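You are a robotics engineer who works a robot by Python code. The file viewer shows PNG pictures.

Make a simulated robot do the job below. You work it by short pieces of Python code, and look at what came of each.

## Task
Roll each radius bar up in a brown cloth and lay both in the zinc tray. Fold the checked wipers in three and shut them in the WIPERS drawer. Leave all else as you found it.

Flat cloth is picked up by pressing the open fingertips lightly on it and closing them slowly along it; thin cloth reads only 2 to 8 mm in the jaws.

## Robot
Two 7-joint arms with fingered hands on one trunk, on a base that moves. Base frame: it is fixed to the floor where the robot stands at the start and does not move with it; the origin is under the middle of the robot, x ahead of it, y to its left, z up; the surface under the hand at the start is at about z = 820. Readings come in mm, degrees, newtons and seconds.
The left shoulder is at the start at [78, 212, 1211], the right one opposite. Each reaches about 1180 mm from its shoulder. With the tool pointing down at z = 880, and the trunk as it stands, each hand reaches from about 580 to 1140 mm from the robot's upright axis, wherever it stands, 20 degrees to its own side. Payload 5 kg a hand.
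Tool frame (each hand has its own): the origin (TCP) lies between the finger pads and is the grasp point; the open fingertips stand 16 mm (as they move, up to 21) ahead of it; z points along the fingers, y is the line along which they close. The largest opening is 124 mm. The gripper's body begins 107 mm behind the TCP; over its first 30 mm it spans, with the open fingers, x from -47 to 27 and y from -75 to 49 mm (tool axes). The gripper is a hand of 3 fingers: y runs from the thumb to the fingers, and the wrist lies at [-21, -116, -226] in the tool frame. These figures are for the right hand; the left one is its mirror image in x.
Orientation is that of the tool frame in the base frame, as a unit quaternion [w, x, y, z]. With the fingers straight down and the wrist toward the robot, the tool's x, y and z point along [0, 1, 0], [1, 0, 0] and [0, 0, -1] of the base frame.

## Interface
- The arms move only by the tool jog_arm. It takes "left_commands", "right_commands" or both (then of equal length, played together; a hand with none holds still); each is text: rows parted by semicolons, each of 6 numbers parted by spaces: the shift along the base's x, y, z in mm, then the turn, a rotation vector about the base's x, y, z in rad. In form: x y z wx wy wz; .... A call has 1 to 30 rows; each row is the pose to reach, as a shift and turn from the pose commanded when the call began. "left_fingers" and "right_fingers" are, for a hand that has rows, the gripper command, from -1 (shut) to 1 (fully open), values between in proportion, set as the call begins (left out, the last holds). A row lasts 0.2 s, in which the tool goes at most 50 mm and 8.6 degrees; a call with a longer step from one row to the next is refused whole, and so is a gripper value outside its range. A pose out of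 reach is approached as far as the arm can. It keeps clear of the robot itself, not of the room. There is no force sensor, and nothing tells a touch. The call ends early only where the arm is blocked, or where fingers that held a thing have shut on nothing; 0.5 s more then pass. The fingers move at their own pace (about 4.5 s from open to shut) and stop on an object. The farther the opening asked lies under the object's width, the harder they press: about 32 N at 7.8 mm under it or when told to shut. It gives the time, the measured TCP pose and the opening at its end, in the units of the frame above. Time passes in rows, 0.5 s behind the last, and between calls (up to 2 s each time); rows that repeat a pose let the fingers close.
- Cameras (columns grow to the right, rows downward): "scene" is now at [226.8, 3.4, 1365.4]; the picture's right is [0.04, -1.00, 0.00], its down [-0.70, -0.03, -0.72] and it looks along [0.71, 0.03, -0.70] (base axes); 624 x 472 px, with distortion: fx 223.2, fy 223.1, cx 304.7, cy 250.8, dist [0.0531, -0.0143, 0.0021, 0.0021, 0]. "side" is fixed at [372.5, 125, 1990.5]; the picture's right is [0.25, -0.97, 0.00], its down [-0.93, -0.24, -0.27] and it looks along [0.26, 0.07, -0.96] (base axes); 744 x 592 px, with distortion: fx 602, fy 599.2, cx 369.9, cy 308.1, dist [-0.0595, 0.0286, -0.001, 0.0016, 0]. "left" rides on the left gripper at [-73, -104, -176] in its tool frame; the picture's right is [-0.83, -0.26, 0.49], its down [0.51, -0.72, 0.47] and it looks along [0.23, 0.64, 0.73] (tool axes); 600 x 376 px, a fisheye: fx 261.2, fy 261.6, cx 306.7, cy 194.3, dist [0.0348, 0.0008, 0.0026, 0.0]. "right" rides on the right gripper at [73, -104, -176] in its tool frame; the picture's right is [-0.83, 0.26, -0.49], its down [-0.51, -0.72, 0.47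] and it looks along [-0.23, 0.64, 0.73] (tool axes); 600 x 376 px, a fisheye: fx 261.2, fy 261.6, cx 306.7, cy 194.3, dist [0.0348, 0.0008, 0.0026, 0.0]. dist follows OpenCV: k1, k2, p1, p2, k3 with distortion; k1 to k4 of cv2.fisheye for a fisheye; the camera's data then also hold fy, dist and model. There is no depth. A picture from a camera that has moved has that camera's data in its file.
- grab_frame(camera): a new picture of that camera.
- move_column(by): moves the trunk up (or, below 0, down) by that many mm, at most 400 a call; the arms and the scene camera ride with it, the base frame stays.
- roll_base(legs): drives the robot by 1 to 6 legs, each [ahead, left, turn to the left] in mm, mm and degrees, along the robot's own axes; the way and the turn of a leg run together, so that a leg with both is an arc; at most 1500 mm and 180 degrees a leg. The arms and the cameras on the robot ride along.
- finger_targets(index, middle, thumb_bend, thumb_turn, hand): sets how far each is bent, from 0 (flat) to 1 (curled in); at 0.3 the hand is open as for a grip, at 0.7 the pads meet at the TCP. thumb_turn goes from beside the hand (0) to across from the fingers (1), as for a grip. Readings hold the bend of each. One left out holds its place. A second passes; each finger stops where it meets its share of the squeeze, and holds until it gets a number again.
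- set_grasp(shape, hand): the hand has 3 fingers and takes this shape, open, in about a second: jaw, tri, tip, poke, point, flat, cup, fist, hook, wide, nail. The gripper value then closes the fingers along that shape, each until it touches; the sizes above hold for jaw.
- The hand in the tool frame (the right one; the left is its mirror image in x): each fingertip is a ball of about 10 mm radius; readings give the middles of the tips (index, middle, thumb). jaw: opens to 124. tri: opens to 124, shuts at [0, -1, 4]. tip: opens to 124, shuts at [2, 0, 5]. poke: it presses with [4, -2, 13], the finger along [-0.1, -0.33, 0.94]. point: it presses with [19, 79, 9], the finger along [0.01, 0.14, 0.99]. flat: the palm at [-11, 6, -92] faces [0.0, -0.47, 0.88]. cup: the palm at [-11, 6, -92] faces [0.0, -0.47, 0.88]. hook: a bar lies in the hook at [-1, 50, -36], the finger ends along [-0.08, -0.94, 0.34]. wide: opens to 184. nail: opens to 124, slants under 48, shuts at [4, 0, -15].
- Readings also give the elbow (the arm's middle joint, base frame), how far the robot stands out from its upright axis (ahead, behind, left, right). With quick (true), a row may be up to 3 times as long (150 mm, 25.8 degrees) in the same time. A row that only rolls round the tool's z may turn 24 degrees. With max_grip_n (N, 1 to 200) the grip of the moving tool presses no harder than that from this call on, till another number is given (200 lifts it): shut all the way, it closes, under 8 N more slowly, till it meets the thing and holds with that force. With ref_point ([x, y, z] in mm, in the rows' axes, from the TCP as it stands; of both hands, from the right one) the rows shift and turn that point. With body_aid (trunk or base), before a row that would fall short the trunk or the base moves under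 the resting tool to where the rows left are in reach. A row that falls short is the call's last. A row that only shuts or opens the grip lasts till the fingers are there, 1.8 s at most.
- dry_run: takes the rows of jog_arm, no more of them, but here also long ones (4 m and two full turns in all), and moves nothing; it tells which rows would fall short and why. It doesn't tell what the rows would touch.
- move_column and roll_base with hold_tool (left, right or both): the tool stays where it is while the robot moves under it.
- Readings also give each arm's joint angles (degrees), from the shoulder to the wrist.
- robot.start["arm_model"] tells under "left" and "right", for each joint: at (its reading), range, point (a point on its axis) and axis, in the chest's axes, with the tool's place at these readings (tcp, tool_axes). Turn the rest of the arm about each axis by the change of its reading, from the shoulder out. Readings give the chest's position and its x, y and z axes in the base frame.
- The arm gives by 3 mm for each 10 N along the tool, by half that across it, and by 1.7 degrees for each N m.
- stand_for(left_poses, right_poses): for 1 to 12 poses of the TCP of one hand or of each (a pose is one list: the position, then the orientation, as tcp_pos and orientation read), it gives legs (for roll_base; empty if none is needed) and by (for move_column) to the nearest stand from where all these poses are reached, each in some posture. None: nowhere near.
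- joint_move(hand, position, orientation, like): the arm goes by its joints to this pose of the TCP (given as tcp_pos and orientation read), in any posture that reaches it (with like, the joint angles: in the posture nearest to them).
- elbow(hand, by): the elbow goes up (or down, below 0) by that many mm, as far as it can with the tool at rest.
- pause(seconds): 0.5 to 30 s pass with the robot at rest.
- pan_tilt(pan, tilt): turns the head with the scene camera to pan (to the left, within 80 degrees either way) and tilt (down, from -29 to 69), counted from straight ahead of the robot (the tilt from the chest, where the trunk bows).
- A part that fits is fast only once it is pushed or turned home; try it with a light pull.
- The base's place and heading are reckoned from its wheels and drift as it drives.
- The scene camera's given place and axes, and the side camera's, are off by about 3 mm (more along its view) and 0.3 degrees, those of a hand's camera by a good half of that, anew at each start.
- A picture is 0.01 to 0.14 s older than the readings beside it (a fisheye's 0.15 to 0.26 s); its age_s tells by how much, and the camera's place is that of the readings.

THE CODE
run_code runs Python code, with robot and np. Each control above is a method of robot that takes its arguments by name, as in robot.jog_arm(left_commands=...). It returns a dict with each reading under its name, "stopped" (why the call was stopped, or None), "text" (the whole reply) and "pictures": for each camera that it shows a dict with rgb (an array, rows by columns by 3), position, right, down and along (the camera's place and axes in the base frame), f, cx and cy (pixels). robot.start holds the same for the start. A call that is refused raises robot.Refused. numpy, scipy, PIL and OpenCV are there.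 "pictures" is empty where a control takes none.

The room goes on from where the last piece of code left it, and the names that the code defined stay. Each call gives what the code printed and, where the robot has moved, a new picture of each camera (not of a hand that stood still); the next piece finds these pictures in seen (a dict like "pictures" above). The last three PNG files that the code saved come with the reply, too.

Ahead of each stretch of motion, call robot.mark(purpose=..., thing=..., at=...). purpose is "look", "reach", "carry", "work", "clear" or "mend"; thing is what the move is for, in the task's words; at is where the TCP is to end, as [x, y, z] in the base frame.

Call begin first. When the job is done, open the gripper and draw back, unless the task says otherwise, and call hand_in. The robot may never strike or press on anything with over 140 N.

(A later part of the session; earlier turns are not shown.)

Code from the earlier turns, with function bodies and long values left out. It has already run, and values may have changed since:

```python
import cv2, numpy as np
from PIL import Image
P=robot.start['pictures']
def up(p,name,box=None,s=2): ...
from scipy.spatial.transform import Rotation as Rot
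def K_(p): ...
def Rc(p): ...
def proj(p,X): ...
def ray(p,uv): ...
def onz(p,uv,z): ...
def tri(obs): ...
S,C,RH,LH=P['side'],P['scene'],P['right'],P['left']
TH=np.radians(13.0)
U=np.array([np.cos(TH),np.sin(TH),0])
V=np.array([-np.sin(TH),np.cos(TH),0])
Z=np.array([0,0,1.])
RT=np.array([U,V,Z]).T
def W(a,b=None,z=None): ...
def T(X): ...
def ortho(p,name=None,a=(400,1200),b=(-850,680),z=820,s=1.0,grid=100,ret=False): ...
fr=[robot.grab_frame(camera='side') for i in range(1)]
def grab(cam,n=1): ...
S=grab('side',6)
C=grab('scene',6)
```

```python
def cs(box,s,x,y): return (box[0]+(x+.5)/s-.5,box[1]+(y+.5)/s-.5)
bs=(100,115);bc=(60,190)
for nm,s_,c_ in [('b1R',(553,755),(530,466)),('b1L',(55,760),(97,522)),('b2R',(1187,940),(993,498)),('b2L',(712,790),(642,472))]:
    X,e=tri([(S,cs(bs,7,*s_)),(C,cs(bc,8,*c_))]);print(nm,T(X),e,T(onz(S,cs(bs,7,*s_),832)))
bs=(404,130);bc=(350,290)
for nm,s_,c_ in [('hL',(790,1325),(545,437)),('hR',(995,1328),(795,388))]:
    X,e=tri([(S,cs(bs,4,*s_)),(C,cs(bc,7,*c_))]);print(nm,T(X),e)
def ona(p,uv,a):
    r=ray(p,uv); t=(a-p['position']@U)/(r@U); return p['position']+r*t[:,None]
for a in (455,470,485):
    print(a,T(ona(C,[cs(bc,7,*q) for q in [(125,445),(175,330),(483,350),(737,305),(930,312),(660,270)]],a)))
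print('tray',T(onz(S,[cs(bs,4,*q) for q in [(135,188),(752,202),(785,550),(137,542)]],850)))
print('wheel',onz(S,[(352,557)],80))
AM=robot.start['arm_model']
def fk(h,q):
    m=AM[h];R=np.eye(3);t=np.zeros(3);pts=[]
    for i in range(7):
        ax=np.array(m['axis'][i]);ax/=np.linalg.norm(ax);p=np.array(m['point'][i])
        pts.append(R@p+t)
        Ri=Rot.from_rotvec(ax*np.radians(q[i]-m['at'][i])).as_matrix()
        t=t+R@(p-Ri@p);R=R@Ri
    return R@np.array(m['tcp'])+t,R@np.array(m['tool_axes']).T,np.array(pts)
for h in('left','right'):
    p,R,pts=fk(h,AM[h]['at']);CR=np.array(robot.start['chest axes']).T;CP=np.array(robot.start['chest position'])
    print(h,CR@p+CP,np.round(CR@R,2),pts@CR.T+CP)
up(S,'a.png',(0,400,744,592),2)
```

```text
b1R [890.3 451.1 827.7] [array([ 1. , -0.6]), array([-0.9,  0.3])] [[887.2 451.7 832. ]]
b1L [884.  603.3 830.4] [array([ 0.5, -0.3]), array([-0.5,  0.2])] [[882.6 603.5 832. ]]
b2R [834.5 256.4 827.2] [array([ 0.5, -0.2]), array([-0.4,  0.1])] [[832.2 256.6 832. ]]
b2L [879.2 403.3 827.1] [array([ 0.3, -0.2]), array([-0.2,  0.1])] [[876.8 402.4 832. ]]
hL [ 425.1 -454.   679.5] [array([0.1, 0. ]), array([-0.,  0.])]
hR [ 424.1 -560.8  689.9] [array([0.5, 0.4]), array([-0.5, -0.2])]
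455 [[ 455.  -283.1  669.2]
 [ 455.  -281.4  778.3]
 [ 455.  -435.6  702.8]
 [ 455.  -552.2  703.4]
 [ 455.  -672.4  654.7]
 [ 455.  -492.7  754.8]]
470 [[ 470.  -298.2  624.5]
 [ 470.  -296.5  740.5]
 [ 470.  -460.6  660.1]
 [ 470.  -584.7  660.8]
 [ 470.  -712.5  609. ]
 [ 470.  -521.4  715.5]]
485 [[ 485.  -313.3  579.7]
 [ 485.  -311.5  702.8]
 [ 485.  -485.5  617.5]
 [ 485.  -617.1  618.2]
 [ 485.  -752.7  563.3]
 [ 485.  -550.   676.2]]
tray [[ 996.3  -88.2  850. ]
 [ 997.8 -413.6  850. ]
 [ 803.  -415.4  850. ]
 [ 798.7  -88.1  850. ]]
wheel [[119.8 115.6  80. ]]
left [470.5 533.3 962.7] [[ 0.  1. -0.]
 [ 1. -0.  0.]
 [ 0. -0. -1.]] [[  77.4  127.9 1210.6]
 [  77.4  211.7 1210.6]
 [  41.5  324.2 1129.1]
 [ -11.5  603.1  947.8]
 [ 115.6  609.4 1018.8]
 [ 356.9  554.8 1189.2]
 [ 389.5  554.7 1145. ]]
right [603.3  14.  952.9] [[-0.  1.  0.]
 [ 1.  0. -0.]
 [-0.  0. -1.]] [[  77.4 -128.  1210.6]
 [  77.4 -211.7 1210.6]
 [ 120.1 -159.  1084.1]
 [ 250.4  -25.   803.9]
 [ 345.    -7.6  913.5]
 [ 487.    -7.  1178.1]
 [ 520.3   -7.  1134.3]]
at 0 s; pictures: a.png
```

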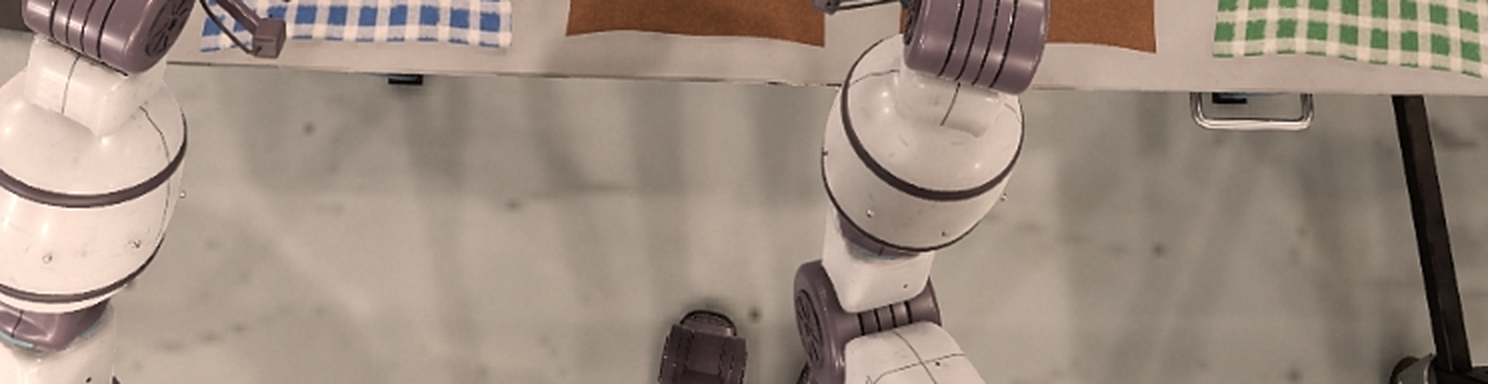

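```python
from scipy.interpolate import PchipInterpolator, CubicSpline
from scipy.spatial.transform import Slerp, RotationSpline
from scipy.optimize import least_squares
ST=dict(robot.start); CMD={}
def q2R(q): return Rot.from_quat([q[1],q[2],q[3],q[0]]).as_matrix()
def R2q(R): q=Rot.from_matrix(R).as_quat(); return [float(q[3]),float(q[0]),float(q[1]),float(q[2])]
def meas(h,r=None):
    r=r or ST; return np.array(r[h+'_tcp_pos'],float),q2R(r[h+'_orientation'])
def sync(*hs):
    for h in (hs or ('left','right')): CMD[h]=meas(h)
sync()
R0=np.array([[0,1,0],[1,0,0],[0,0,-1.]]).T
def ori(yaw=0,pitch=0,roll=0):
    # table frame: yaw to the left, pitch>0 fingers point forward, roll>0 fingers point left
    return RT@Rot.from_euler('z',yaw,degrees=True).as_matrix()@Rot.from_euler('x',roll,degrees=True).as_matrix()@Rot.from_euler('y',-pitch,degrees=True).as_matrix()@R0
def ypr(R):
    M=RT.T@R@R0.T; e=Rot.from_matrix(M).as_euler('ZXY',degrees=True); return np.array([e[0],-e[2],e[1]])
def ik(h,p,R,q0,CP=None,CR=None,elb=None,w=0.02):
    CP=np.array(ST['chest position']) if CP is None else CP; CR=np.array(ST['chest axes']).T if CR is None else CR
    pl=CR.T@(p-CP);Rl=CR.T@R;rg=np.array(AM[h]['range'])
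    def f(q):
        a,B,pts=fk(h,q)
        e=np.r_[a-pl,300*Rot.from_matrix(B@Rl.T).as_rotvec(),0.003*(q-q0)]
        if elb is not None: e=np.r_[e,w*((CR@pts[3]+CP)[2]-elb)]
        return e
    s=least_squares(f,np.clip(q0,rg[:,0]+1,rg[:,1]-1),bounds=(rg[:,0],rg[:,1]))
    return s.x,np.linalg.norm(s.fun[:6]),fk(h,s.x)[2]@CR.T+CP
def chest_at(a,b,dz=0,yaw=0):
    Rz=RT@Rot.from_euler('z',yaw,degrees=True).as_matrix()
    return W(a,b,0)+Rz@np.array([60,0,1220.4+dz]),Rz@np.array(robot.start['chest axes']).T
qL=np.array(AM['left']['at'])
for dz in (0,120):
  CP,CR=chest_at(-110,80,dz)
  for nm,p,R in [('bar2',W(855,330,836),ori(-17)),('bar1',W(885,528,836),ori(0)),('place',W(590,80,836),ori(0)),('pinch',W(515,180,836),ori(-5)),('over',W(650,180,850),ori(-5,-30)),('flat0',W(440,80,860),ori(0,-28+0)),('flat1',W(700,80,860),ori(0,-28))]:
    for el in (900,1000,1100):
        q,e,pts=ik('left',p,R,qL,CP,CR,el+dz)
        print(dz,nm,q.round(0),round(e,1),T(pts[3]).round(0))
```

```text
0 bar2 [ 76.   6.   3.  68.  15. -80. -21.] 0.0 [337. 342. 909.]
0 bar2 [ 86.  31. -45.  68.  50. -64.   5.] 0.0 [333. 519. 999.]
0 bar2 [102.  39. -77.  68.  68. -50.  15.] 0.0 [ 347.  563. 1099.]
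0 bar1 [ 82.  15.  10.  53.  11. -72. -18.] 0.0 [358. 418. 962.]
0 bar1 [ 85.  31. -25.  53.  39. -65.  -1.] 0.0 [331. 522. 999.]
0 bar1 [100.  42. -71.  53.  68. -50.  12.] 0.0 [ 329.  586. 1098.]
0 place [ 72.  25. -54. 114.  20. -97.  58.] 0.0 [287. 469. 899.]
0 place [ 88.  32. -72. 114.  30. -90.  73.] 0.0 [334. 517. 999.]
0 place [104.  34. -91. 114.  37. -82.  85.] 0.0 [ 369.  530. 1099.]
0 pinch [ 63.  39. -46. 128.  25. -93.  52.] 0.0 [202. 572. 899.]
0 pinch [ 80.  47. -66. 128.  31. -85.  67.] 0.0 [245. 621. 999.]
0 pinch [100.  50. -89. 128.  35. -78.  79.] 0.0 [ 282.  636. 1099.]
0 over [-66. 145.  85.  88.  80. -77.  50.] 0.0 [ 380.  533. 1169.]
0 over [-66. 145.  85.  88.  80. -77.  50.] 0.0 [ 380.  533. 1169.]
0 over [-66. 145.  85.  88.  80. -77.  50.] 0.0 [ 380.  533. 1169.]
0 flat0 [  76.   26.  -54.  120.   51. -115.   70.] 0.0 [304. 476. 923.]
0 flat0 [  88.   32.  -67.  120.   59. -105.   77.] 0.0 [335. 515. 999.]
0 flat0 [103.  35. -85. 120.  68. -92.  84.] 0.0 [ 364.  537. 1099.]
0 flat1 [  75.   -9.  -12.   77.    0. -114.   15.] 0.0 [328. 210. 905.]
0 flat1 [  90.   15.  -53.   77.   47. -101.   45.] 0.0 [387. 389. 999.]
0 flat1 [104.  21. -78.  77.  68. -88.  53.] 0.0 [ 412.  434. 1099.]
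120 bar2 [ 73.  16. -17.  60.  31. -63. -12.] 0.0 [ 311.  417. 1020.]
120 bar2 [ 87.  32. -61.  60.  58. -48.   7.] 0.0 [ 333.  520. 1119.]
120 bar2 [104.  35. -98.  60.  77. -33.  16.] 0.0 [ 365.  536. 1218.]
120 bar1 [ 80.  14.  11.  42.  13. -59. -21.] 0.0 [ 347.  415. 1064.]
120 bar1 [ 85.  32. -43.  42.  52. -48.   0.] 0.0 [ 331.  522. 1119.]
120 bar1 [104.  37. -98.  42.  89. -32.   9.] 0.0 [ 354.  552. 1217.]
120 place [ 72.  29. -66. 107.  17. -83.  66.] 0.0 [ 272.  493. 1019.]
120 place [ 89.  32. -87. 107.  25. -77.  81.] 0.0 [ 334.  518. 1119.]
120 place [ 106.   31. -108.  107.   31.  -70.   96.] 0.0 [ 382.  505. 1219.]
120 pinch [ 60.  42. -57. 121.  17. -79.  59.] 0.0 [ 177.  591. 1019.]
120 pinch [ 81.  48. -82. 121.  22. -73.  75.] 0.0 [ 244.  621. 1119.]
120 pinch [ 103.   46. -108.  121.   24.  -67.   91.] 0.0 [ 305.  614. 1218.]
120 over [ 73.  21. -42.  83.  39. -98.  31.] 0.0 [ 301.  440. 1019.]
120 over [ 88.  30. -69.  83.  58. -85.  43.] 0.0 [ 342.  504. 1119.]
120 over [104.  32. -95.  83.  73. -71.  49.] 0.0 [ 376.  516. 1219.]
120 flat0 [  71.   29.  -62.  115.   43. -102.   68.] 0.0 [ 269.  497. 1019.]
120 flat0 [ 88.  34. -82. 115.  54. -90.  79.] 0.0 [ 327.  529. 1119.]
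120 flat0 [ 105.   33. -102.  115.   61.  -77.   87.] 0.0 [ 371.  525. 1219.]
120 flat1 [ 75.   6. -37.  71.  26. -99.  32.] 0.0 [ 331.  322. 1019.]
120 flat1 [ 91.  18. -68.  71.  54. -86.  48.] 0.0 [ 382.  406. 1119.]
120 flat1 [106.  20. -95.  71.  73. -72.  55.] 0.0 [ 416.  421. 1219.]
at 0 s; pictures: none, as the robot has not moved
```

```python
def upd(r):
    global ST
    for k,v in r.items():
        if k not in('pictures',): ST[k]=v
    if r.get('stopped'): print('STOPPED:',r['stopped'])
    return r
def show(*hs):
    for h in (hs or ('left','right')):
        p,R=meas(h); print(h,'T',T(p),'ypr',ypr(R),'err',T(p-CMD[h][0]),'w',ST[h+'_gripper_width'],'bend',ST[h+'_bend'],'q',np.round(ST[h+'_joint angles']),'elb',T(ST[h+'_elbow']).round(0))
def base_pose():
    x,y,hd=ST['robot x, y, heading']; t=T([x,y,0]); return t[0],t[1],hd-13.0
def leg_to(a,b,yaw=0,frm=None):
    a0,b0,y0=frm or base_pose(); d=yaw-y0; m=np.radians(y0+d/2)
    k=1 if abs(d)<1e-3 else np.radians(d/2)/np.sin(np.radians(d/2))
    v=np.array([a-a0,b-b0]); return [float(k*(v[0]*np.cos(m)+v[1]*np.sin(m))),float(k*(-v[0]*np.sin(m)+v[1]*np.cos(m))),float(d)]
def mark(purpose,thing,at): robot.mark(purpose=purpose,thing=thing,at=[float(x) for x in at])
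mark('reach','radius bar',W(855,330,836))
r=upd(robot.move_column(by=120)); print(r['text'])
r=upd(robot.roll_base(legs=[leg_to(-110,80)])); print(r['text'])
sync(); print(base_pose()); show()
```

```text
time_s: 2.0
left_tcp_pos: [470.7, 534.0, 1081.6]
left_orientation: [-0.002, 0.708, 0.706, -0.004]
left_gripper_width: 123.5
left_shape: jaw
left_bend: [0.3, 0.3, 0.3, 0.97]
left_fingertips: [[-8.9, 70.6, 4.6], [16.5, 70.8, 5.4], [-0.3, -72.1, 1.7]]
left_joint angles: [-1.3, 52.8, 38.8, 127.6, 61.0, -88.0, 10.7]
left_elbow: [-16.1, 606.0, 1072.8]
right_tcp_pos: [603.7, 14.4, 1070.7]
right_orientation: [0.001, 0.704, 0.71, -0.001]
right_gripper_width: 123.8
right_shape: jaw
right_bend: [0.3, 0.3, 0.3, 0.97]
right_fingertips: [[9.3, 71.6, 3.6], [-16.5, 71.6, 5.4], [0.7, -71.9, 2.0]]
right_joint angles: [35.5, -23.5, -14.8, 123.6, -27.9, -109.5, -2.0]
right_elbow: [218.0, -13.2, 945.1]
trunk travel left (down, up): [-526.0, 38.0]
robot x, y, heading: [-1.1, 1.6, 0.2]
stands out: [700.0, 260.0, 690.0, 300.0]
chest position: [15.7, 0.2, 1346.7]
chest axes: [[0.9647, 0.0, -0.2634], [0.0, 1.0, -0.0002], [0.2634, 0.0002, 0.9647]]
head pan, tilt: [2.3, 44.3]
time_s: 3.9
left_tcp_pos: [214.7, 678.2, 1082.7]
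left_orientation: [-0.001, 0.623, 0.783, -0.003]
left_gripper_width: 123.8
left_shape: jaw
left_bend: [0.3, 0.3, 0.3, 0.97]
left_fingertips: [[-8.9, 70.6, 4.6], [16.4, 72.4, 5.3], [-0.3, -72.1, 1.7]]
left_joint angles: [-1.2, 52.8, 38.8, 127.6, 61.1, -88.0, 10.7]
left_elbow: [-276.0, 639.2, 1072.8]
right_tcp_pos: [461.3, 202.2, 1072.8]
right_orientation: [0.002, 0.619, 0.785, 0.0]
right_gripper_width: 123.8
right_shape: jaw
right_bend: [0.3, 0.3, 0.3, 0.97]
right_fingertips: [[9.3, 71.6, 3.6], [-16.5, 71.6, 5.4], [0.7, -71.9, 2.0]]
right_joint angles: [35.6, -23.5, -14.9, 123.7, -28.0, -109.6, -2.0]
right_elbow: [92.0, 90.0, 946.0]
trunk travel left (down, up): [-525.0, 38.0]
robot x, y, heading: [-124.0, 53.1, 13.0]
stands out: [700.0, 260.0, 690.0, 300.0]
chest position: [-108.4, 55.6, 1346.7]
chest axes: [[0.9399, 0.2175, -0.2631], [-0.2254, 0.9743, 0.0002], [0.2564, 0.0591, 0.9648]]
head pan, tilt: [2.3, 44.3]
(np.float64(-108.87698704770995), np.float64(79.63298117873525), 0.0)
left T [ 361.8  612.5 1082.7] ypr [-0.  -0.3 -0.1] err [0. 0. 0.] w 123.8 bend [0.3, 0.3, 0.3, 0.97] q [ -1.  53.  39. 128.  61. -88.  11.] elb [-125.  685. 1073.]
right T [ 495.    93.2 1072.8] ypr [ 0.5  0.1 -0.2] err [0. 0. 0.] w 123.8 bend [0.3, 0.3, 0.3, 0.97] q [  36.  -24.  -15.  124.  -28. -110.   -2.] elb [110.  67. 946.]
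at 4 s; pictures: scene, right, left, side
```

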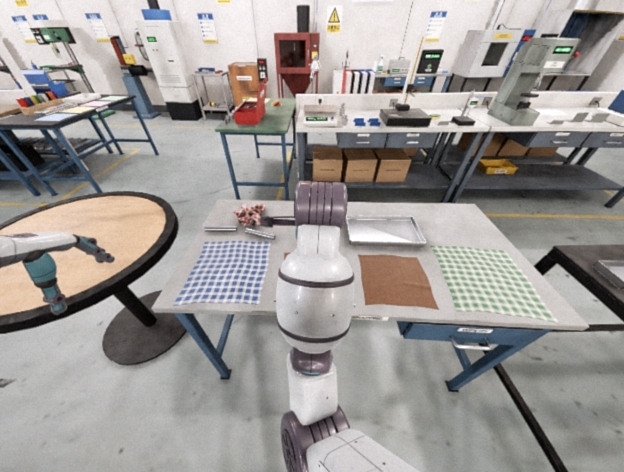

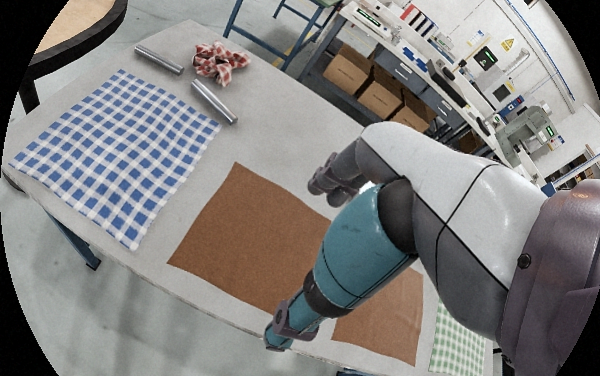

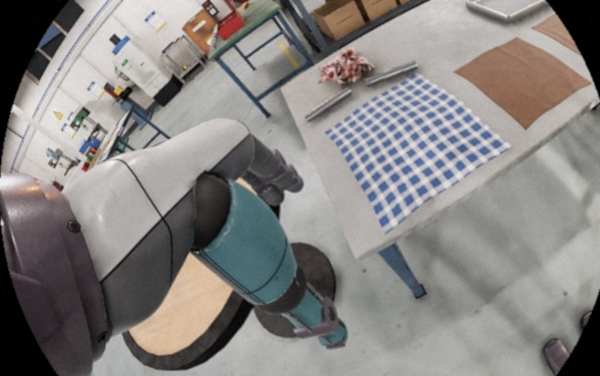

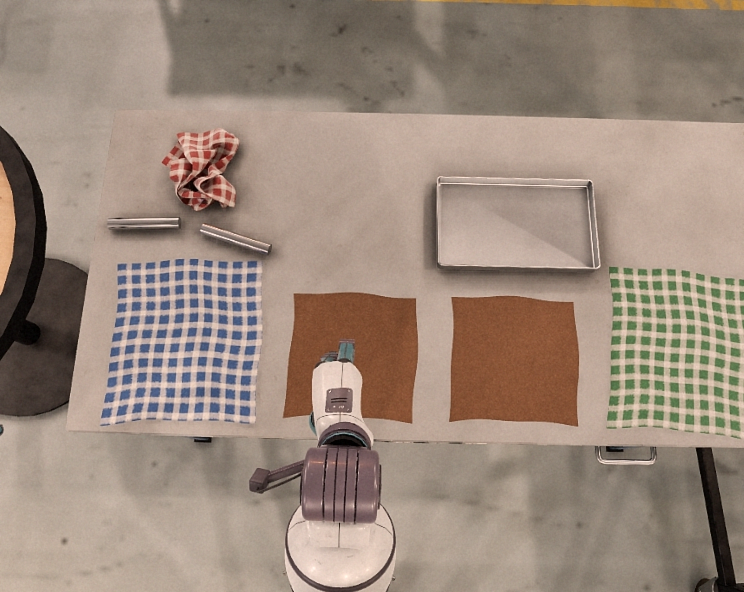

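```python
S0=grab('side',4)
def fl(p,**k): return ortho(p,ret=True,**k)
def offs(p,S_,box,z=820,s=2):
    a,b=box[:2],box[2:]
    A=cv2.cvtColor(fl(p,a=a,b=b,z=z,s=s,grid=0)[1],cv2.COLOR_RGB2GRAY).astype(np.float32)
    B=cv2.cvtColor(fl(S_,a=(a[0]-20,a[1]+20),b=(b[0]-20,b[1]+20),z=z,s=s,grid=0)[1],cv2.COLOR_RGB2GRAY).astype(np.float32)
    hp=lambda x:cv2.GaussianBlur(x,(0,0),2*s)-cv2.GaussianBlur(x,(0,0),15*s)
    m=cv2.matchTemplate(hp(B),hp(A),cv2.TM_CCOEFF_NORMED);_,v,_,l=cv2.minMaxLoc(m)
    return ((l[1]-20*s)/s,(l[0]-20*s)/s,round(v,2))  # seen-by-p minus seen-by-side (a,b)
for nm in('scene','left','right'):
    p=seen[nm]
    print(nm,[offs(p,S0,bx) for bx in[(460,600,230,380),(700,830,230,380),(460,600,450,600),(700,830,450,600),(460,600,-500,-300),(700,830,-500,-300)]])
ortho(seen['left'],'a.png',a=(400,1200),b=(-100,680),s=1.3)
ortho(seen['right'],'b.png',a=(400,1200),b=(-100,680),s=1.3)
```

```text
scene [(1.0, -0.5, 0.97), (0.5, -1.0, 0.94), (1.5, -1.5, 0.97), (0.0, -2.0, 0.96), (0.5, 1.0, 0.95), (0.5, 1.5, 0.7)]
left [(-5.0, 2.0, 0.98), (-7.5, 3.0, 0.92), (-4.5, 1.0, 0.99), (-7.5, 1.0, 0.98), (-20.0, -20.0, 1.0), (-1.0, -12.5, 0.08)]
right [(-1.0, 0.5, 0.99), (-1.0, 1.5, 0.98), (-2.5, -1.0, 0.94), (-3.0, 0.0, 0.99), (3.0, -5.5, 0.35), (1.5, -1.0, 0.16)]
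at 4 s; pictures: a.png, b.png
```

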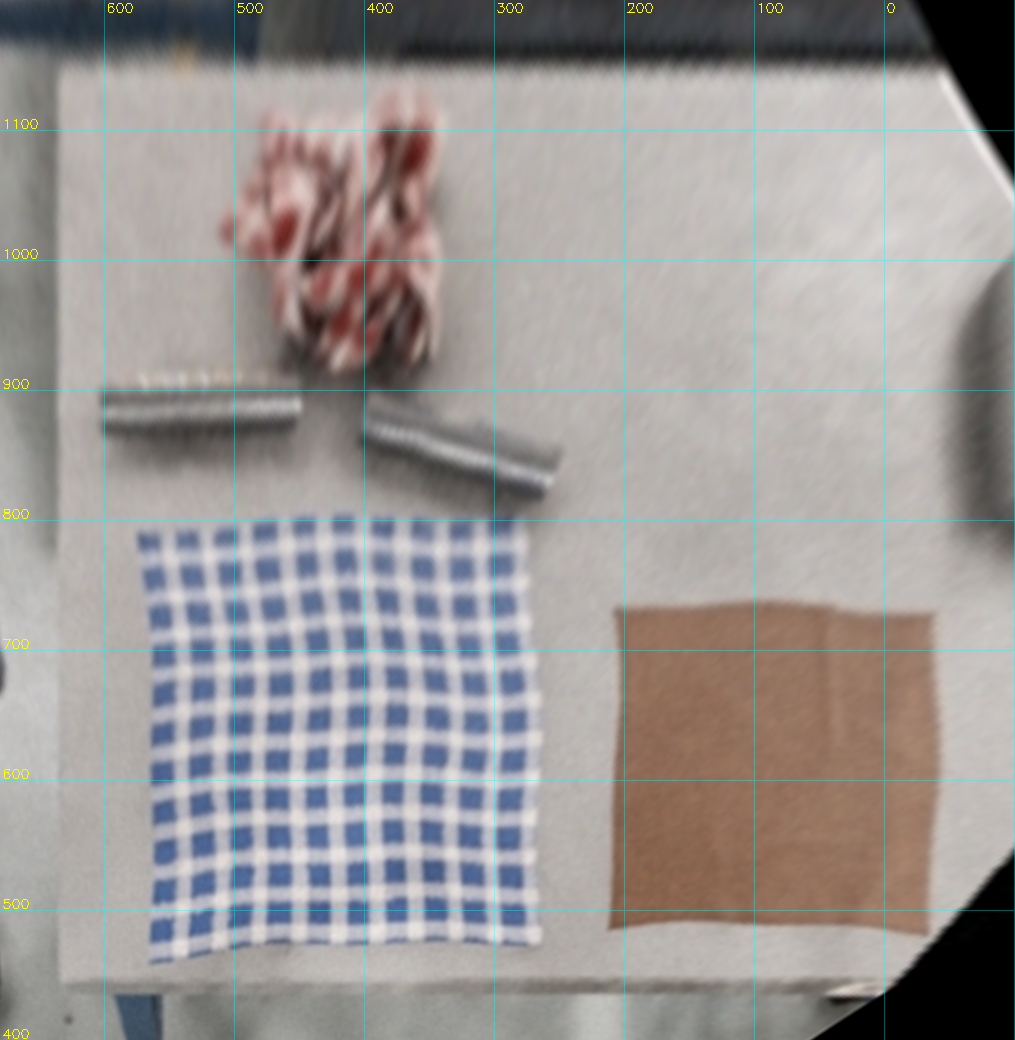

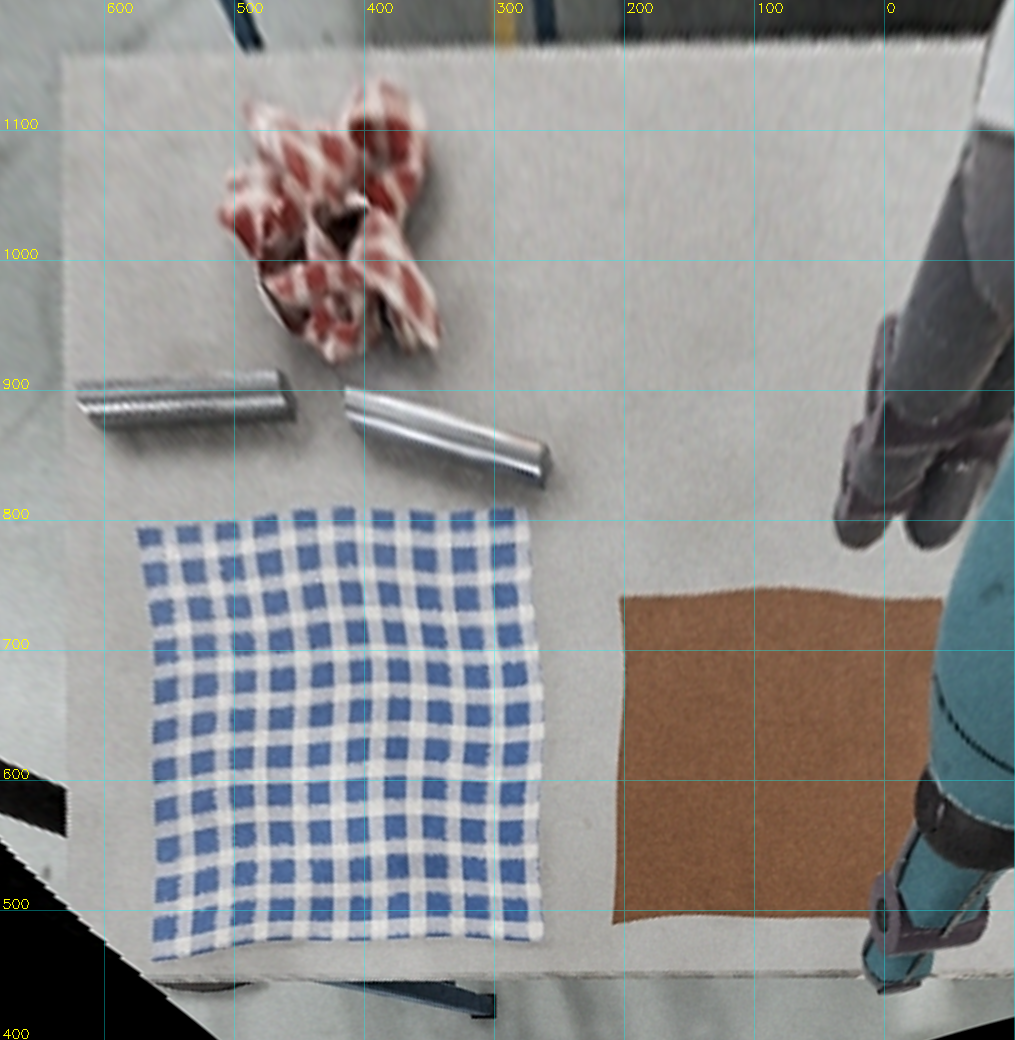

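```python
def gv(w): return float(np.clip(w/62.0-1,-1,1))
def plan(paths,v=40,wv=7.0,ease=(2,3),n=None):
    hs=list(paths); m=len(paths[hs[0]])
    pts={h:[CMD[h]]+list(paths[h]) for h in hs}
    seg=[]
    for i in range(m):
        c=1e-3
        for h in hs:
            (p0,A),(p1,B)=pts[h][i][:2],pts[h][i+1][:2]
            c=max(c,np.linalg.norm(p1-p0)/v,np.degrees(Rot.from_matrix(B@A.T).magnitude())/wv)
        seg.append(c)
    s=np.r_[0,np.cumsum(seg)]; F={}
    for h in hs:
        Pp=T(np.array([x[0] for x in pts[h]])); A=pts[h][0][1]
        rv=T(np.array([Rot.from_matrix(x[1]@A.T).as_rotvec() for x in pts[h]]))
        F[h]=PchipInterpolator(s,np.c_[Pp,rv])
    ss=np.linspace(0,s[-1],600); d=np.zeros(599)
    for h in hs:
        Y=F[h](ss); dd=np.diff(Y,axis=0)
        d=np.maximum(d,np.maximum(np.linalg.norm(dd[:,:3],axis=1)/v,np.degrees(np.linalg.norm(dd[:,3:],axis=1))/wv))
    L=np.r_[0,np.cumsum(d+1e-9)]
    N=n or max(1,int(np.ceil(L[-1]+(ease[0]+ease[1])/2)))
    while True:
        w=np.array([min(1,(i+1)/(ease[0]+1),(N-i)/(ease[1]+1)) for i in range(N)])
        if n or L[-1]/w.sum()*w.max()<=1.0: break
        N+=1
    u=np.interp(np.cumsum(w)/w.sum()*L[-1],L,ss)
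    return {h:[(W(y[:3]),Rot.from_rotvec(W(y[3:])).as_matrix()@pts[h][0][1]) for y in F[h](u)] for h in hs}
def rows(h,ps):
    p0,A=CMD[h]
    return '; '.join(' '.join('%.2f'%x for x in p-p0)+' '+' '.join('%.5f'%x for x in Rot.from_matrix(R@A.T).as_rotvec()) for p,R in ps)
LAST={}
def play(P,grip=None,dry=False,**kw):
    hs=list(P);N=len(P[hs[0]])
    if dry:
        idx=np.unique(np.linspace(0,N-1,min(N,30)).round().astype(int))
        r=robot.dry_run(**{h+'_commands':rows(h,[P[h][i] for i in idx]) for h in hs}); print('DRY',N,r['text']); return r
    k=int(np.ceil(N/30)); cuts=np.linspace(0,N,k+1).round().astype(int)
    for i in range(k):
        a={h+'_commands':rows(h,P[h][cuts[i]:cuts[i+1]]) for h in hs}
        if i==0 and grip:
            for h in grip: a[h+'_fingers']=gv(grip[h])
        r=upd(robot.jog_arm(**a,**kw)); LAST.update(r['pictures'])
        for h in hs: CMD[h]=P[h][cuts[i+1]-1]
        bad=[h for h in hs if np.linalg.norm(meas(h)[0]-CMD[h][0])>15]
        if r['stopped'] or bad:
            print(r['text']); sync(*hs); raise RuntimeError('short')
    return r
def go(left=None,right=None,grip=None,dry=False,v=40,wv=7,ease=(2,3),n=None,hold=0,**kw):
    paths={h:x for h,x in(('left',left),('right',right)) if x is not None}
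    P=plan(paths,v,wv,ease,n)
    for h in P: P[h]+=[P[h][-1]]*hold
    return play(P,grip,dry,**kw)
def Pz(a,b,z,yaw=0,pitch=0,roll=0): return (W(a,b,z),ori(yaw,pitch,roll))
p,R=Pz(480,-150,960,8)
q,e,pts=ik('right',p,R,qL,elb=1090); print(q,e,T(pts[3]))
go(left=[Pz(650,470,1010,-8),Pz(850,331,900,-17)],dry=True)
mark('reach','brown cloth',p)
r=upd(robot.joint_move(hand='right',position=list(map(float,p)),orientation=R2q(R),like=list(map(float,q)))); sync('right')
mark('reach','radius bar',W(854,330,836))
go(left=[Pz(650,470,1010,-8),Pz(850,331,900,-17)],grip={'left':56})
show(); print(ST['left_fingertips'])
```

```text
[ 41.2  54.6 -36.2 127.6  35.9 -77.8  44. ] 0.0003435136458760401 [  81.2 -510.9 1089.4]
DRY 18 every row is in reach
left fingertips at the last pose, as now bent (base frame): [[824.0, 500.0, 896.0], [827.0, 525.0, 895.0], [682.0, 519.0, 898.0]]
left T [850.2 330.9 900.3] ypr [-16.8  -0.3   0.2] err [ 0.2 -0.1  0.3] w 55.0 bend [0.52, 0.52, 0.52, 1.0] q [ 68.  20. -30.  54.  41. -62.  -8.] elb [ 308.  440. 1094.]
right T [ 480.3 -149.9  960.3] ypr [8.1 0.2 0.1] err [ 0.   0.1 -0.4] w 123.8 bend [0.3, 0.3, 0.3, 0.97] q [ 40.  54. -35. 128.  36. -78.  43.] elb [  78. -509. 1086.]
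[[-8.4, 37.4, 4.6], [14.9, 38.3, 4.2], [0.0, -38.7, 2.8]]
at 13 s; pictures: scene, right, left, side
```

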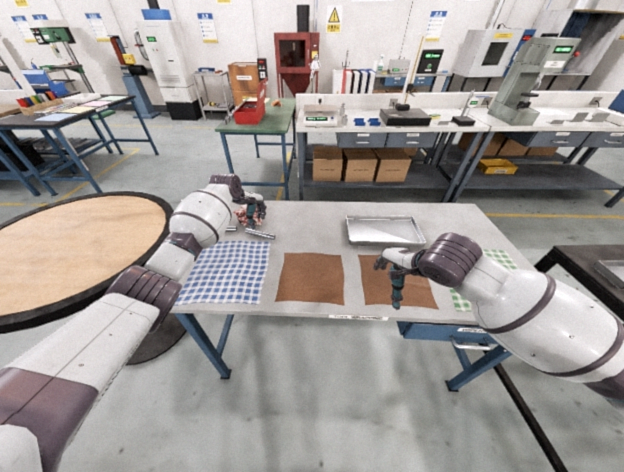

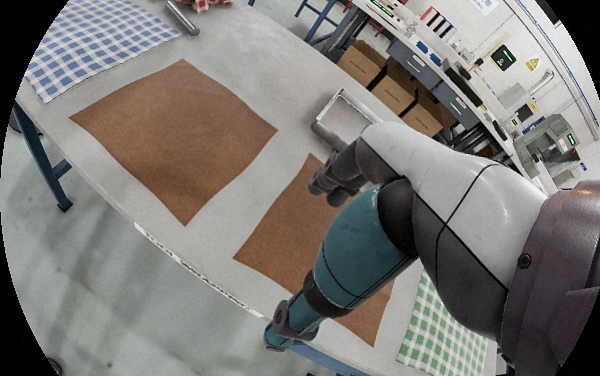

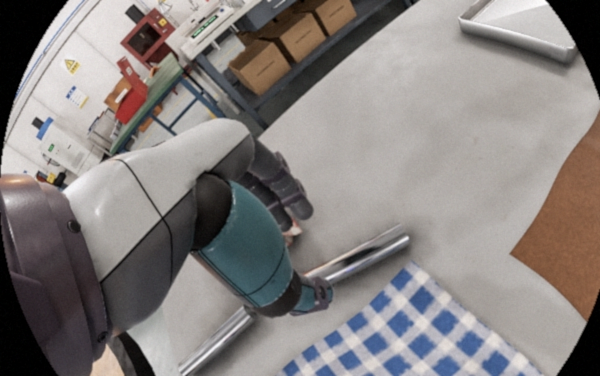

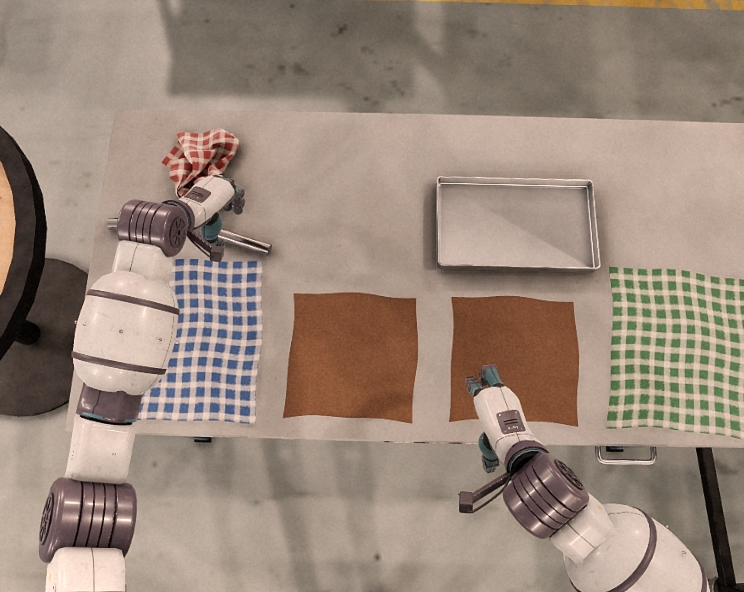

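```python
def front(p,name,a,b,z,s=4):
    B=np.arange(b[1],b[0],-1/s);Zs=np.arange(z[1],z[0],-1/s);BB,ZZ=np.meshgrid(B,Zs)
    uv=proj(p,W(np.stack([np.full(BB.size,a),BB.ravel(),ZZ.ravel()],1))).astype(np.float32)
    im=cv2.remap(p['rgb'],uv[:,0].reshape(BB.shape),uv[:,1].reshape(BB.shape),cv2.INTER_CUBIC)
    if name: Image.fromarray(im).save(name)
    return im
RH=grab('right',6);C=grab('scene',6);LH=grab('left',3)
i1=front(RH,None,450,(-250,50),(770,840));i2=front(C,None,450,(-250,50),(770,840));i3=front(C,None,462,(-650,-350),(680,810))
Image.fromarray(np.vstack([i1,i2,i3])).save('a.png')
ortho(LH,'b.png',a=(740,1000),b=(200,640),z=832,s=3,grid=20)
print([offs(LH,S0,bx) for bx in[(730,820,240,340),(650,760,120,240)]])
```

```text
[(-4.0, 0.5, 0.98), (-3.5, 2.5, 0.8)]
at 13 s; pictures: a.png, b.png
```

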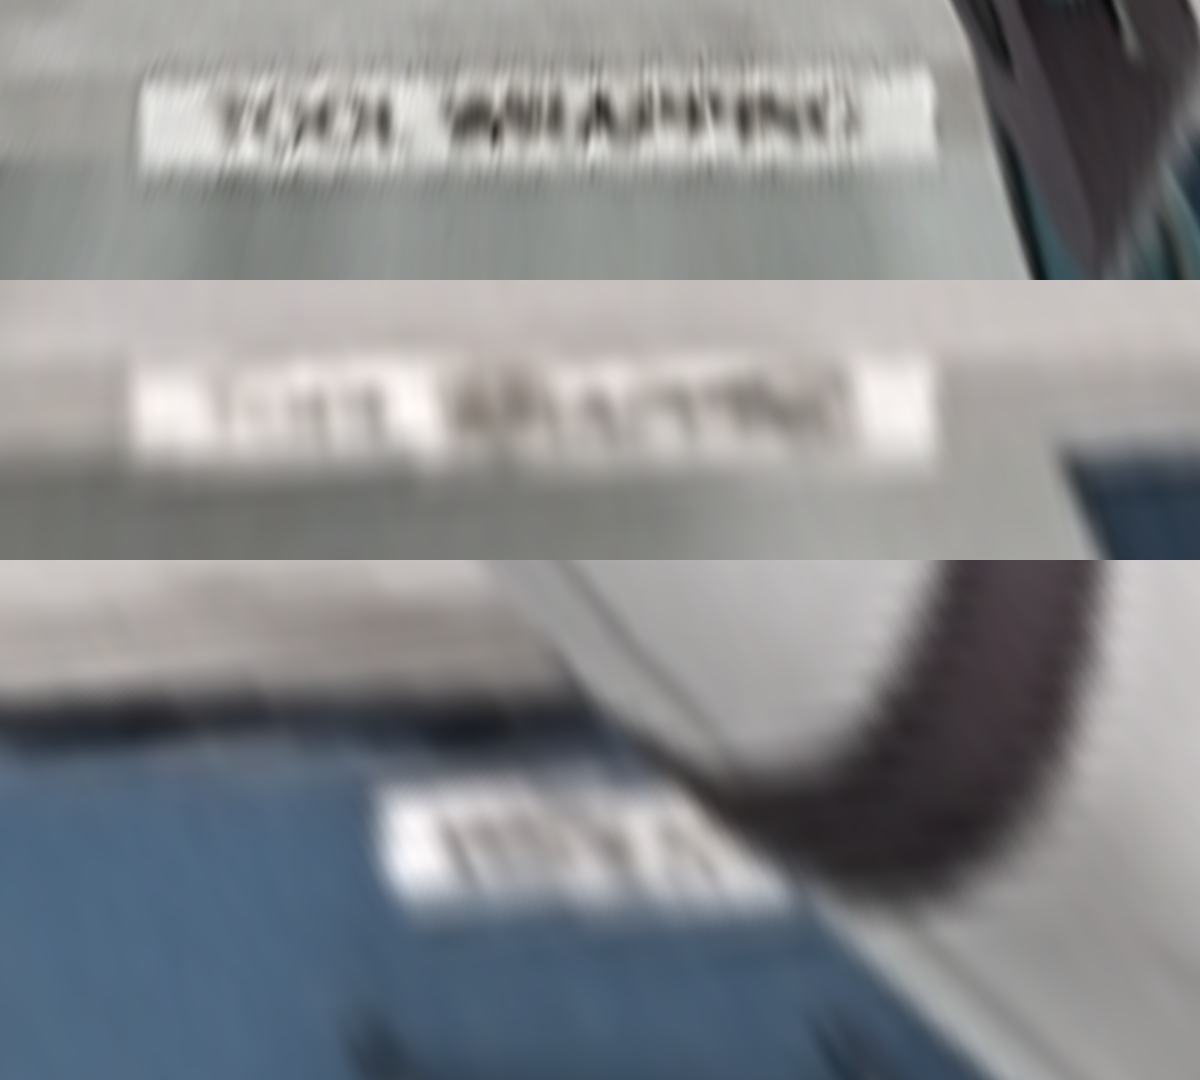

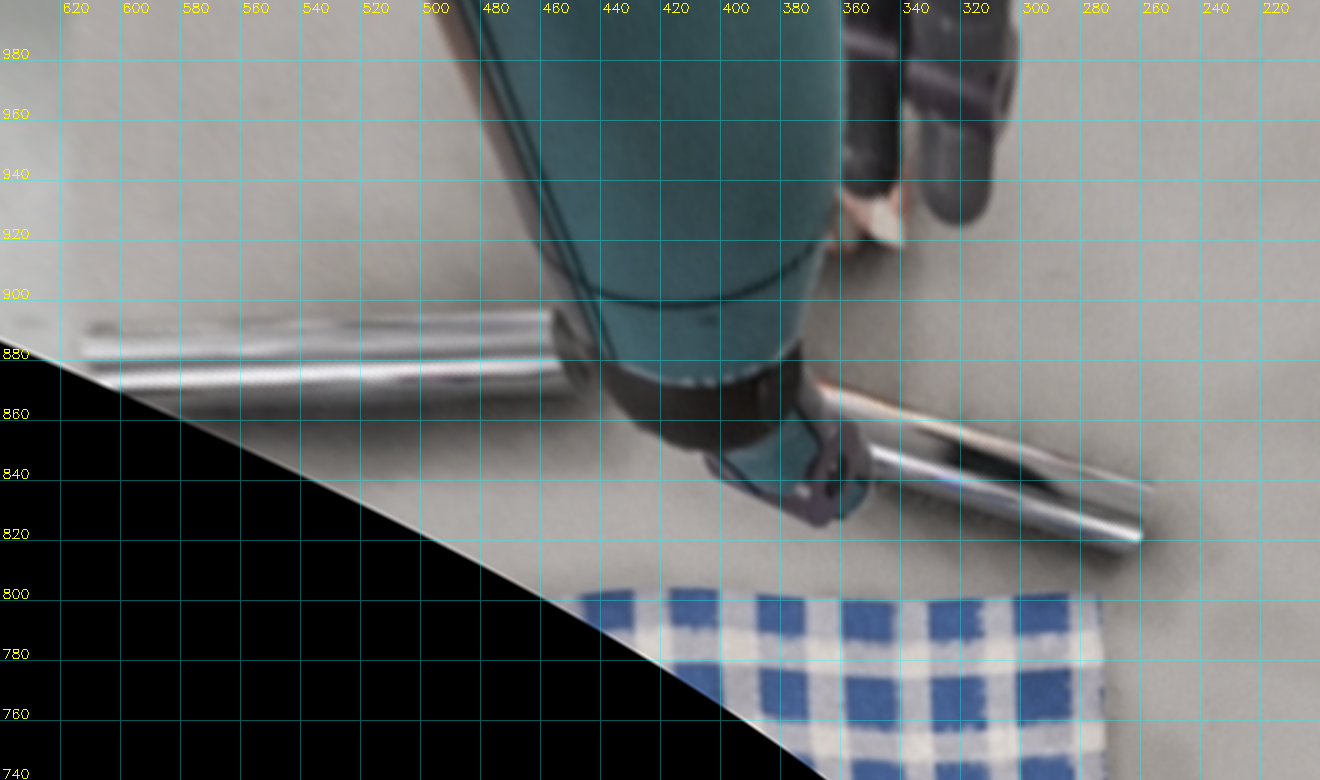

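```python
go(left=[Pz(849,329,833,-17)],grip={'left':46},v=25,ease=(1,3))
show('left'); print(ST['left_fingertips'])
up(LAST['left'],'a.png',(220,170,420,340),5)
```

```text
left T [848.7 329.  832.7] ypr [-16.8  -0.2   0.2] err [-0.3  0.  -0.3] w 44.2 bend [0.55, 0.55, 0.57, 1.0] q [ 66.  18. -30.  47.  40. -55. -11.] elb [ 304.  424. 1079.]
[[-7.6, 32.8, 4.2], [15.1, 32.7, 4.8], [-0.6, -33.4, 4.5]]
Traceback (most recent call last):
  File "code11", line 4, in <module>
    up(LAST['left'],'a.png',(220,170,420,340),5)
       ~~~~^^^^^^^^
KeyError: 'left'
at 14 s; pictures: scene, left, side
```

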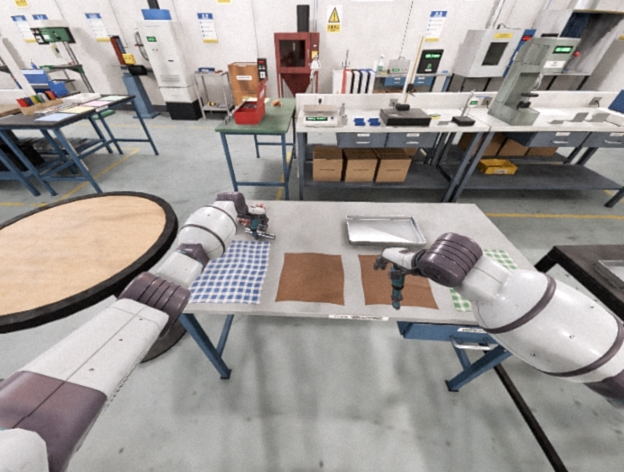

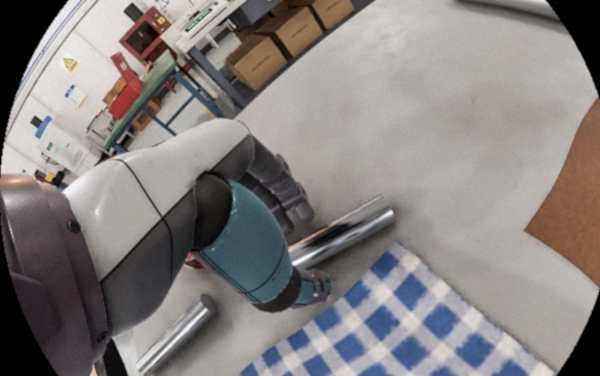

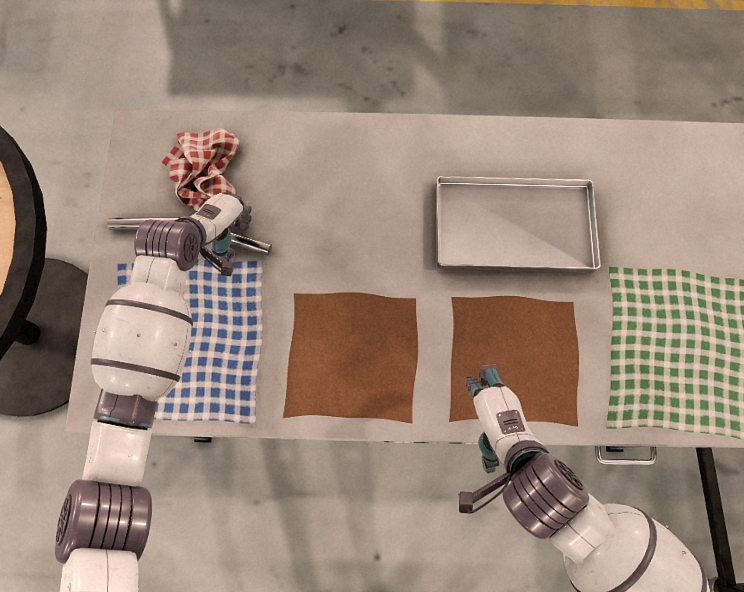

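```python
L2=grab('left',3)
def zfit(p1,p2,box,zs=np.arange(808,830,1.0)):
    out=[]
    for z in zs:
        f=lambda p:cv2.GaussianBlur(cv2.cvtColor(fl(p,a=box[:2],b=box[2:],z=z,s=2,grid=0)[1],cv2.COLOR_RGB2GRAY).astype(np.float32),(0,0),2)
        out.append(np.corrcoef(f(p1).ravel(),f(p2).ravel())[0,1])
    i=int(np.argmax(out)); 
    if 0<i<len(zs)-1: return round(zs[i]+.5*(out[i-1]-out[i+1])/(out[i-1]-2*out[i]+out[i+1]),1),round(out[i],3)
    return zs[i],out[i]
for bx in[(740,810,255,330),(690,760,250,310),(680,760,170,230)]: print(zfit(LH,L2,bx),offs(L2,S0,bx,z=818))
up(L2,'a.png',(220,170,420,340),5)
ortho(L2,'b.png',a=(740,1000),b=(200,640),z=830,s=3,grid=20)
```

```text
(np.float64(808.0), np.float64(0.9280227805779564)) (-6.0, 0.0, 0.96)
(np.float64(808.0), np.float64(0.7113096390031955)) (-6.0, -0.5, 0.73)
(np.float64(808.0), np.float64(0.9868606586019025)) (-5.5, 2.5, 0.94)
at 14 s; pictures: a.png, b.png
```

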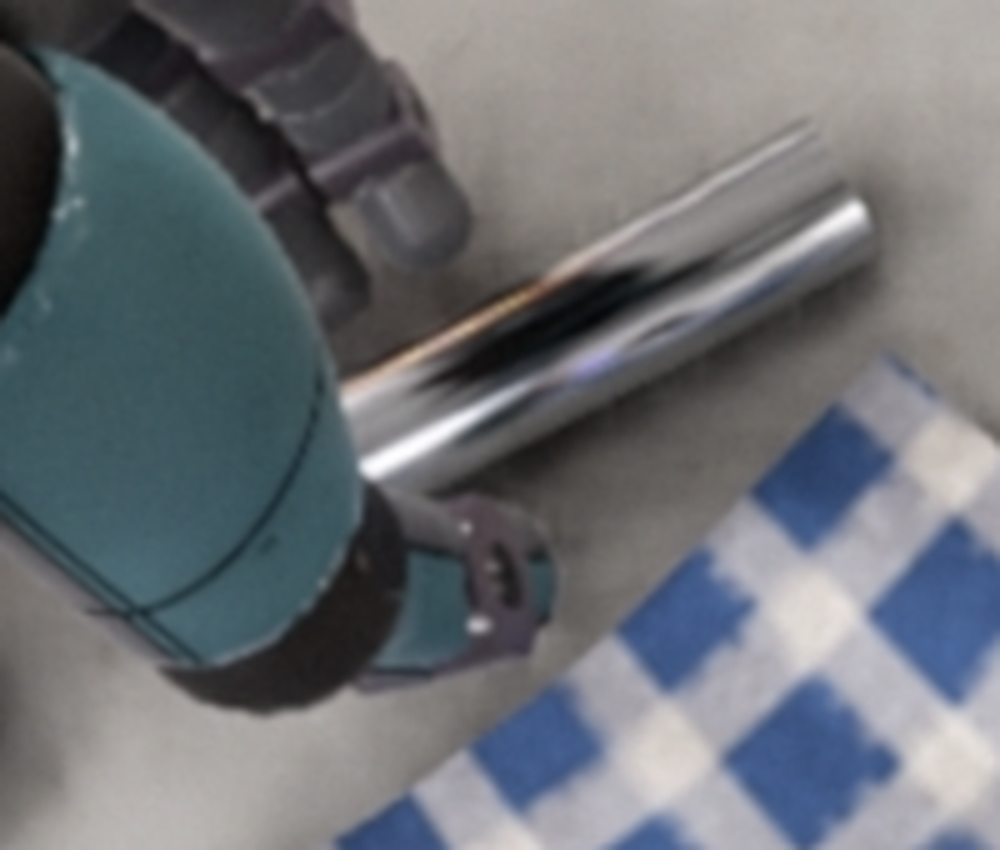

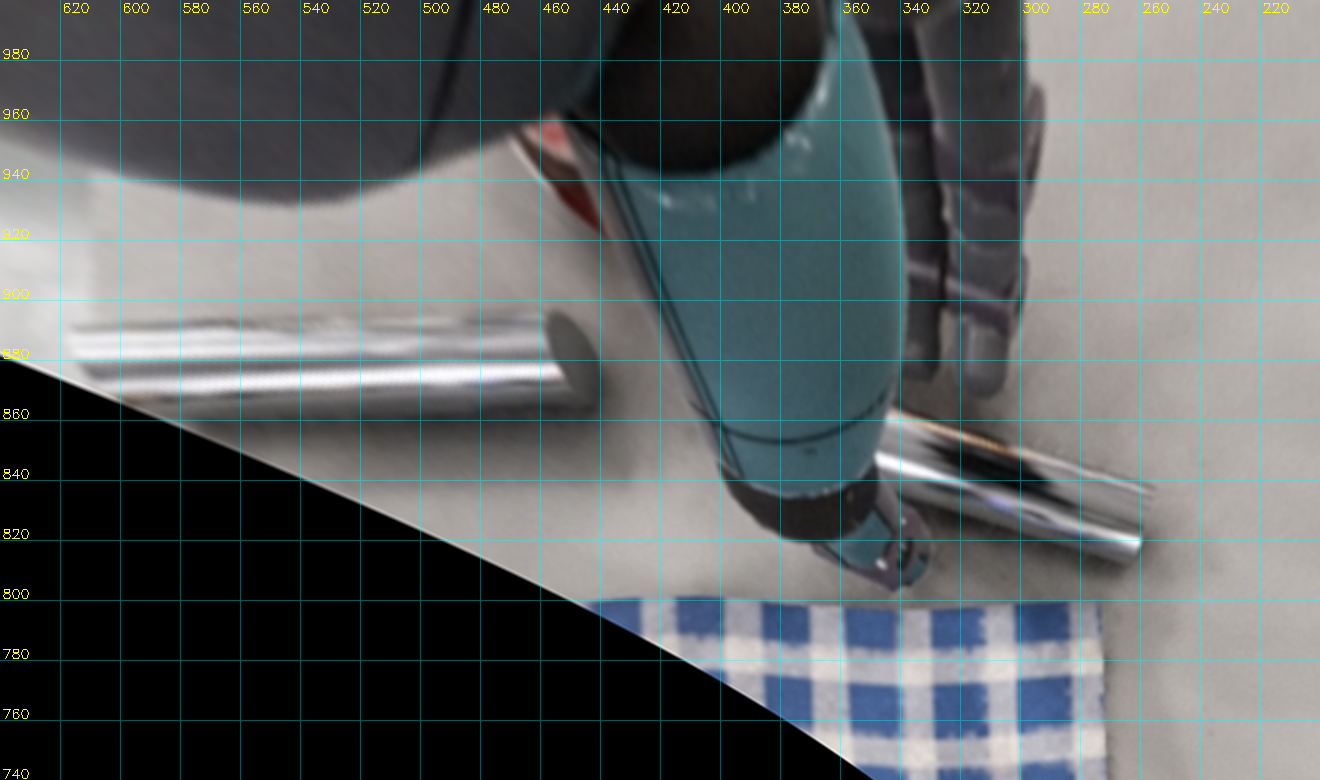

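```python
def gray(p,sg=0.8):
    g=p['rgb'][...,0].astype(np.float32); return cv2.GaussianBlur(g,(0,0),sg)
def samp(g,uv):
    from scipy.ndimage import map_coordinates
    return map_coordinates(g,[uv[:,1],uv[:,0]],order=1,mode='nearest')
def reg(p,S_,boxes,zs=819,sg=1.5):
    pts=np.vstack([np.stack(np.meshgrid(np.arange(b[0],b[1],1.5),np.arange(b[2],b[3],1.5)),-1).reshape(-1,2) for b in boxes])
    ref=samp(gray(S_,.5),proj(S_,W(np.c_[pts,np.full(len(pts),zs)]))); ref=(ref-ref.mean())/ref.std()
    g=gray(p,sg);c=pts.mean(0);cam=T(p['position'])
    def f(x):
        d=pts-c; q=pts+x[:2]+np.radians(x[3])*np.c_[-d[:,1],d[:,0]]
        v=samp(g,proj(p,W(np.c_[q,np.full(len(q),zs+x[2])])));v=(v-v.mean())/v.std();return v-ref
    s=least_squares(f,np.array([-3.,0,0,0]),diff_step=None,x_scale=[1,1,1,.3])
    return 'da %.1f db %.1f z %.1f rot %.2f rms %.2f'%(s.x[0],s.x[1],zs+s.x[2],s.x[3],np.sqrt(np.mean(s.fun**2)))
print(reg(L2,S0,[(740,800,262,340),(775,800,340,400),(680,740,255,290)],sg=2))
print(reg(LH,S0,[(740,800,262,340),(775,800,340,400),(680,740,255,290)],sg=1.5))
print(reg(C,S0,[(480,790,270,520),(480,750,-60,220)],sg=.3))
print(reg(RH,S0,[(480,790,270,520),(480,750,-60,220)],sg=.5))
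```

```text
da -5.5 db 0.3 z 816.7 rot -0.06 rms 0.17
da -3.7 db 0.5 z 818.0 rot -0.08 rms 0.15
da 2.8 db 0.7 z 816.6 rot -0.13 rms 0.61
da 1.2 db 1.3 z 819.4 rot 0.11 rms 1.16
at 14 s; pictures: none, as the robot has not moved
```

```python
go(left=[Pz(847.5,329.5,831,-17)],grip={'left':10},n=2,hold=4)
show('left'); print(ST['left_fingertips'])
```

```text
left T [847.4 329.3 831.2] ypr [-16.9  -0.1   0.2] err [-0.1 -0.2  0.2] w 20.5 bend [0.64, 0.63, 0.65, 1.0] q [ 66.  18. -30.  48.  40. -55. -11.] elb [ 302.  425. 1077.]
[[-8.4, 20.1, 5.1], [16.2, 21.0, 3.7], [-0.1, -17.7, 3.3]]
at 16 s; pictures: scene, left, side
```

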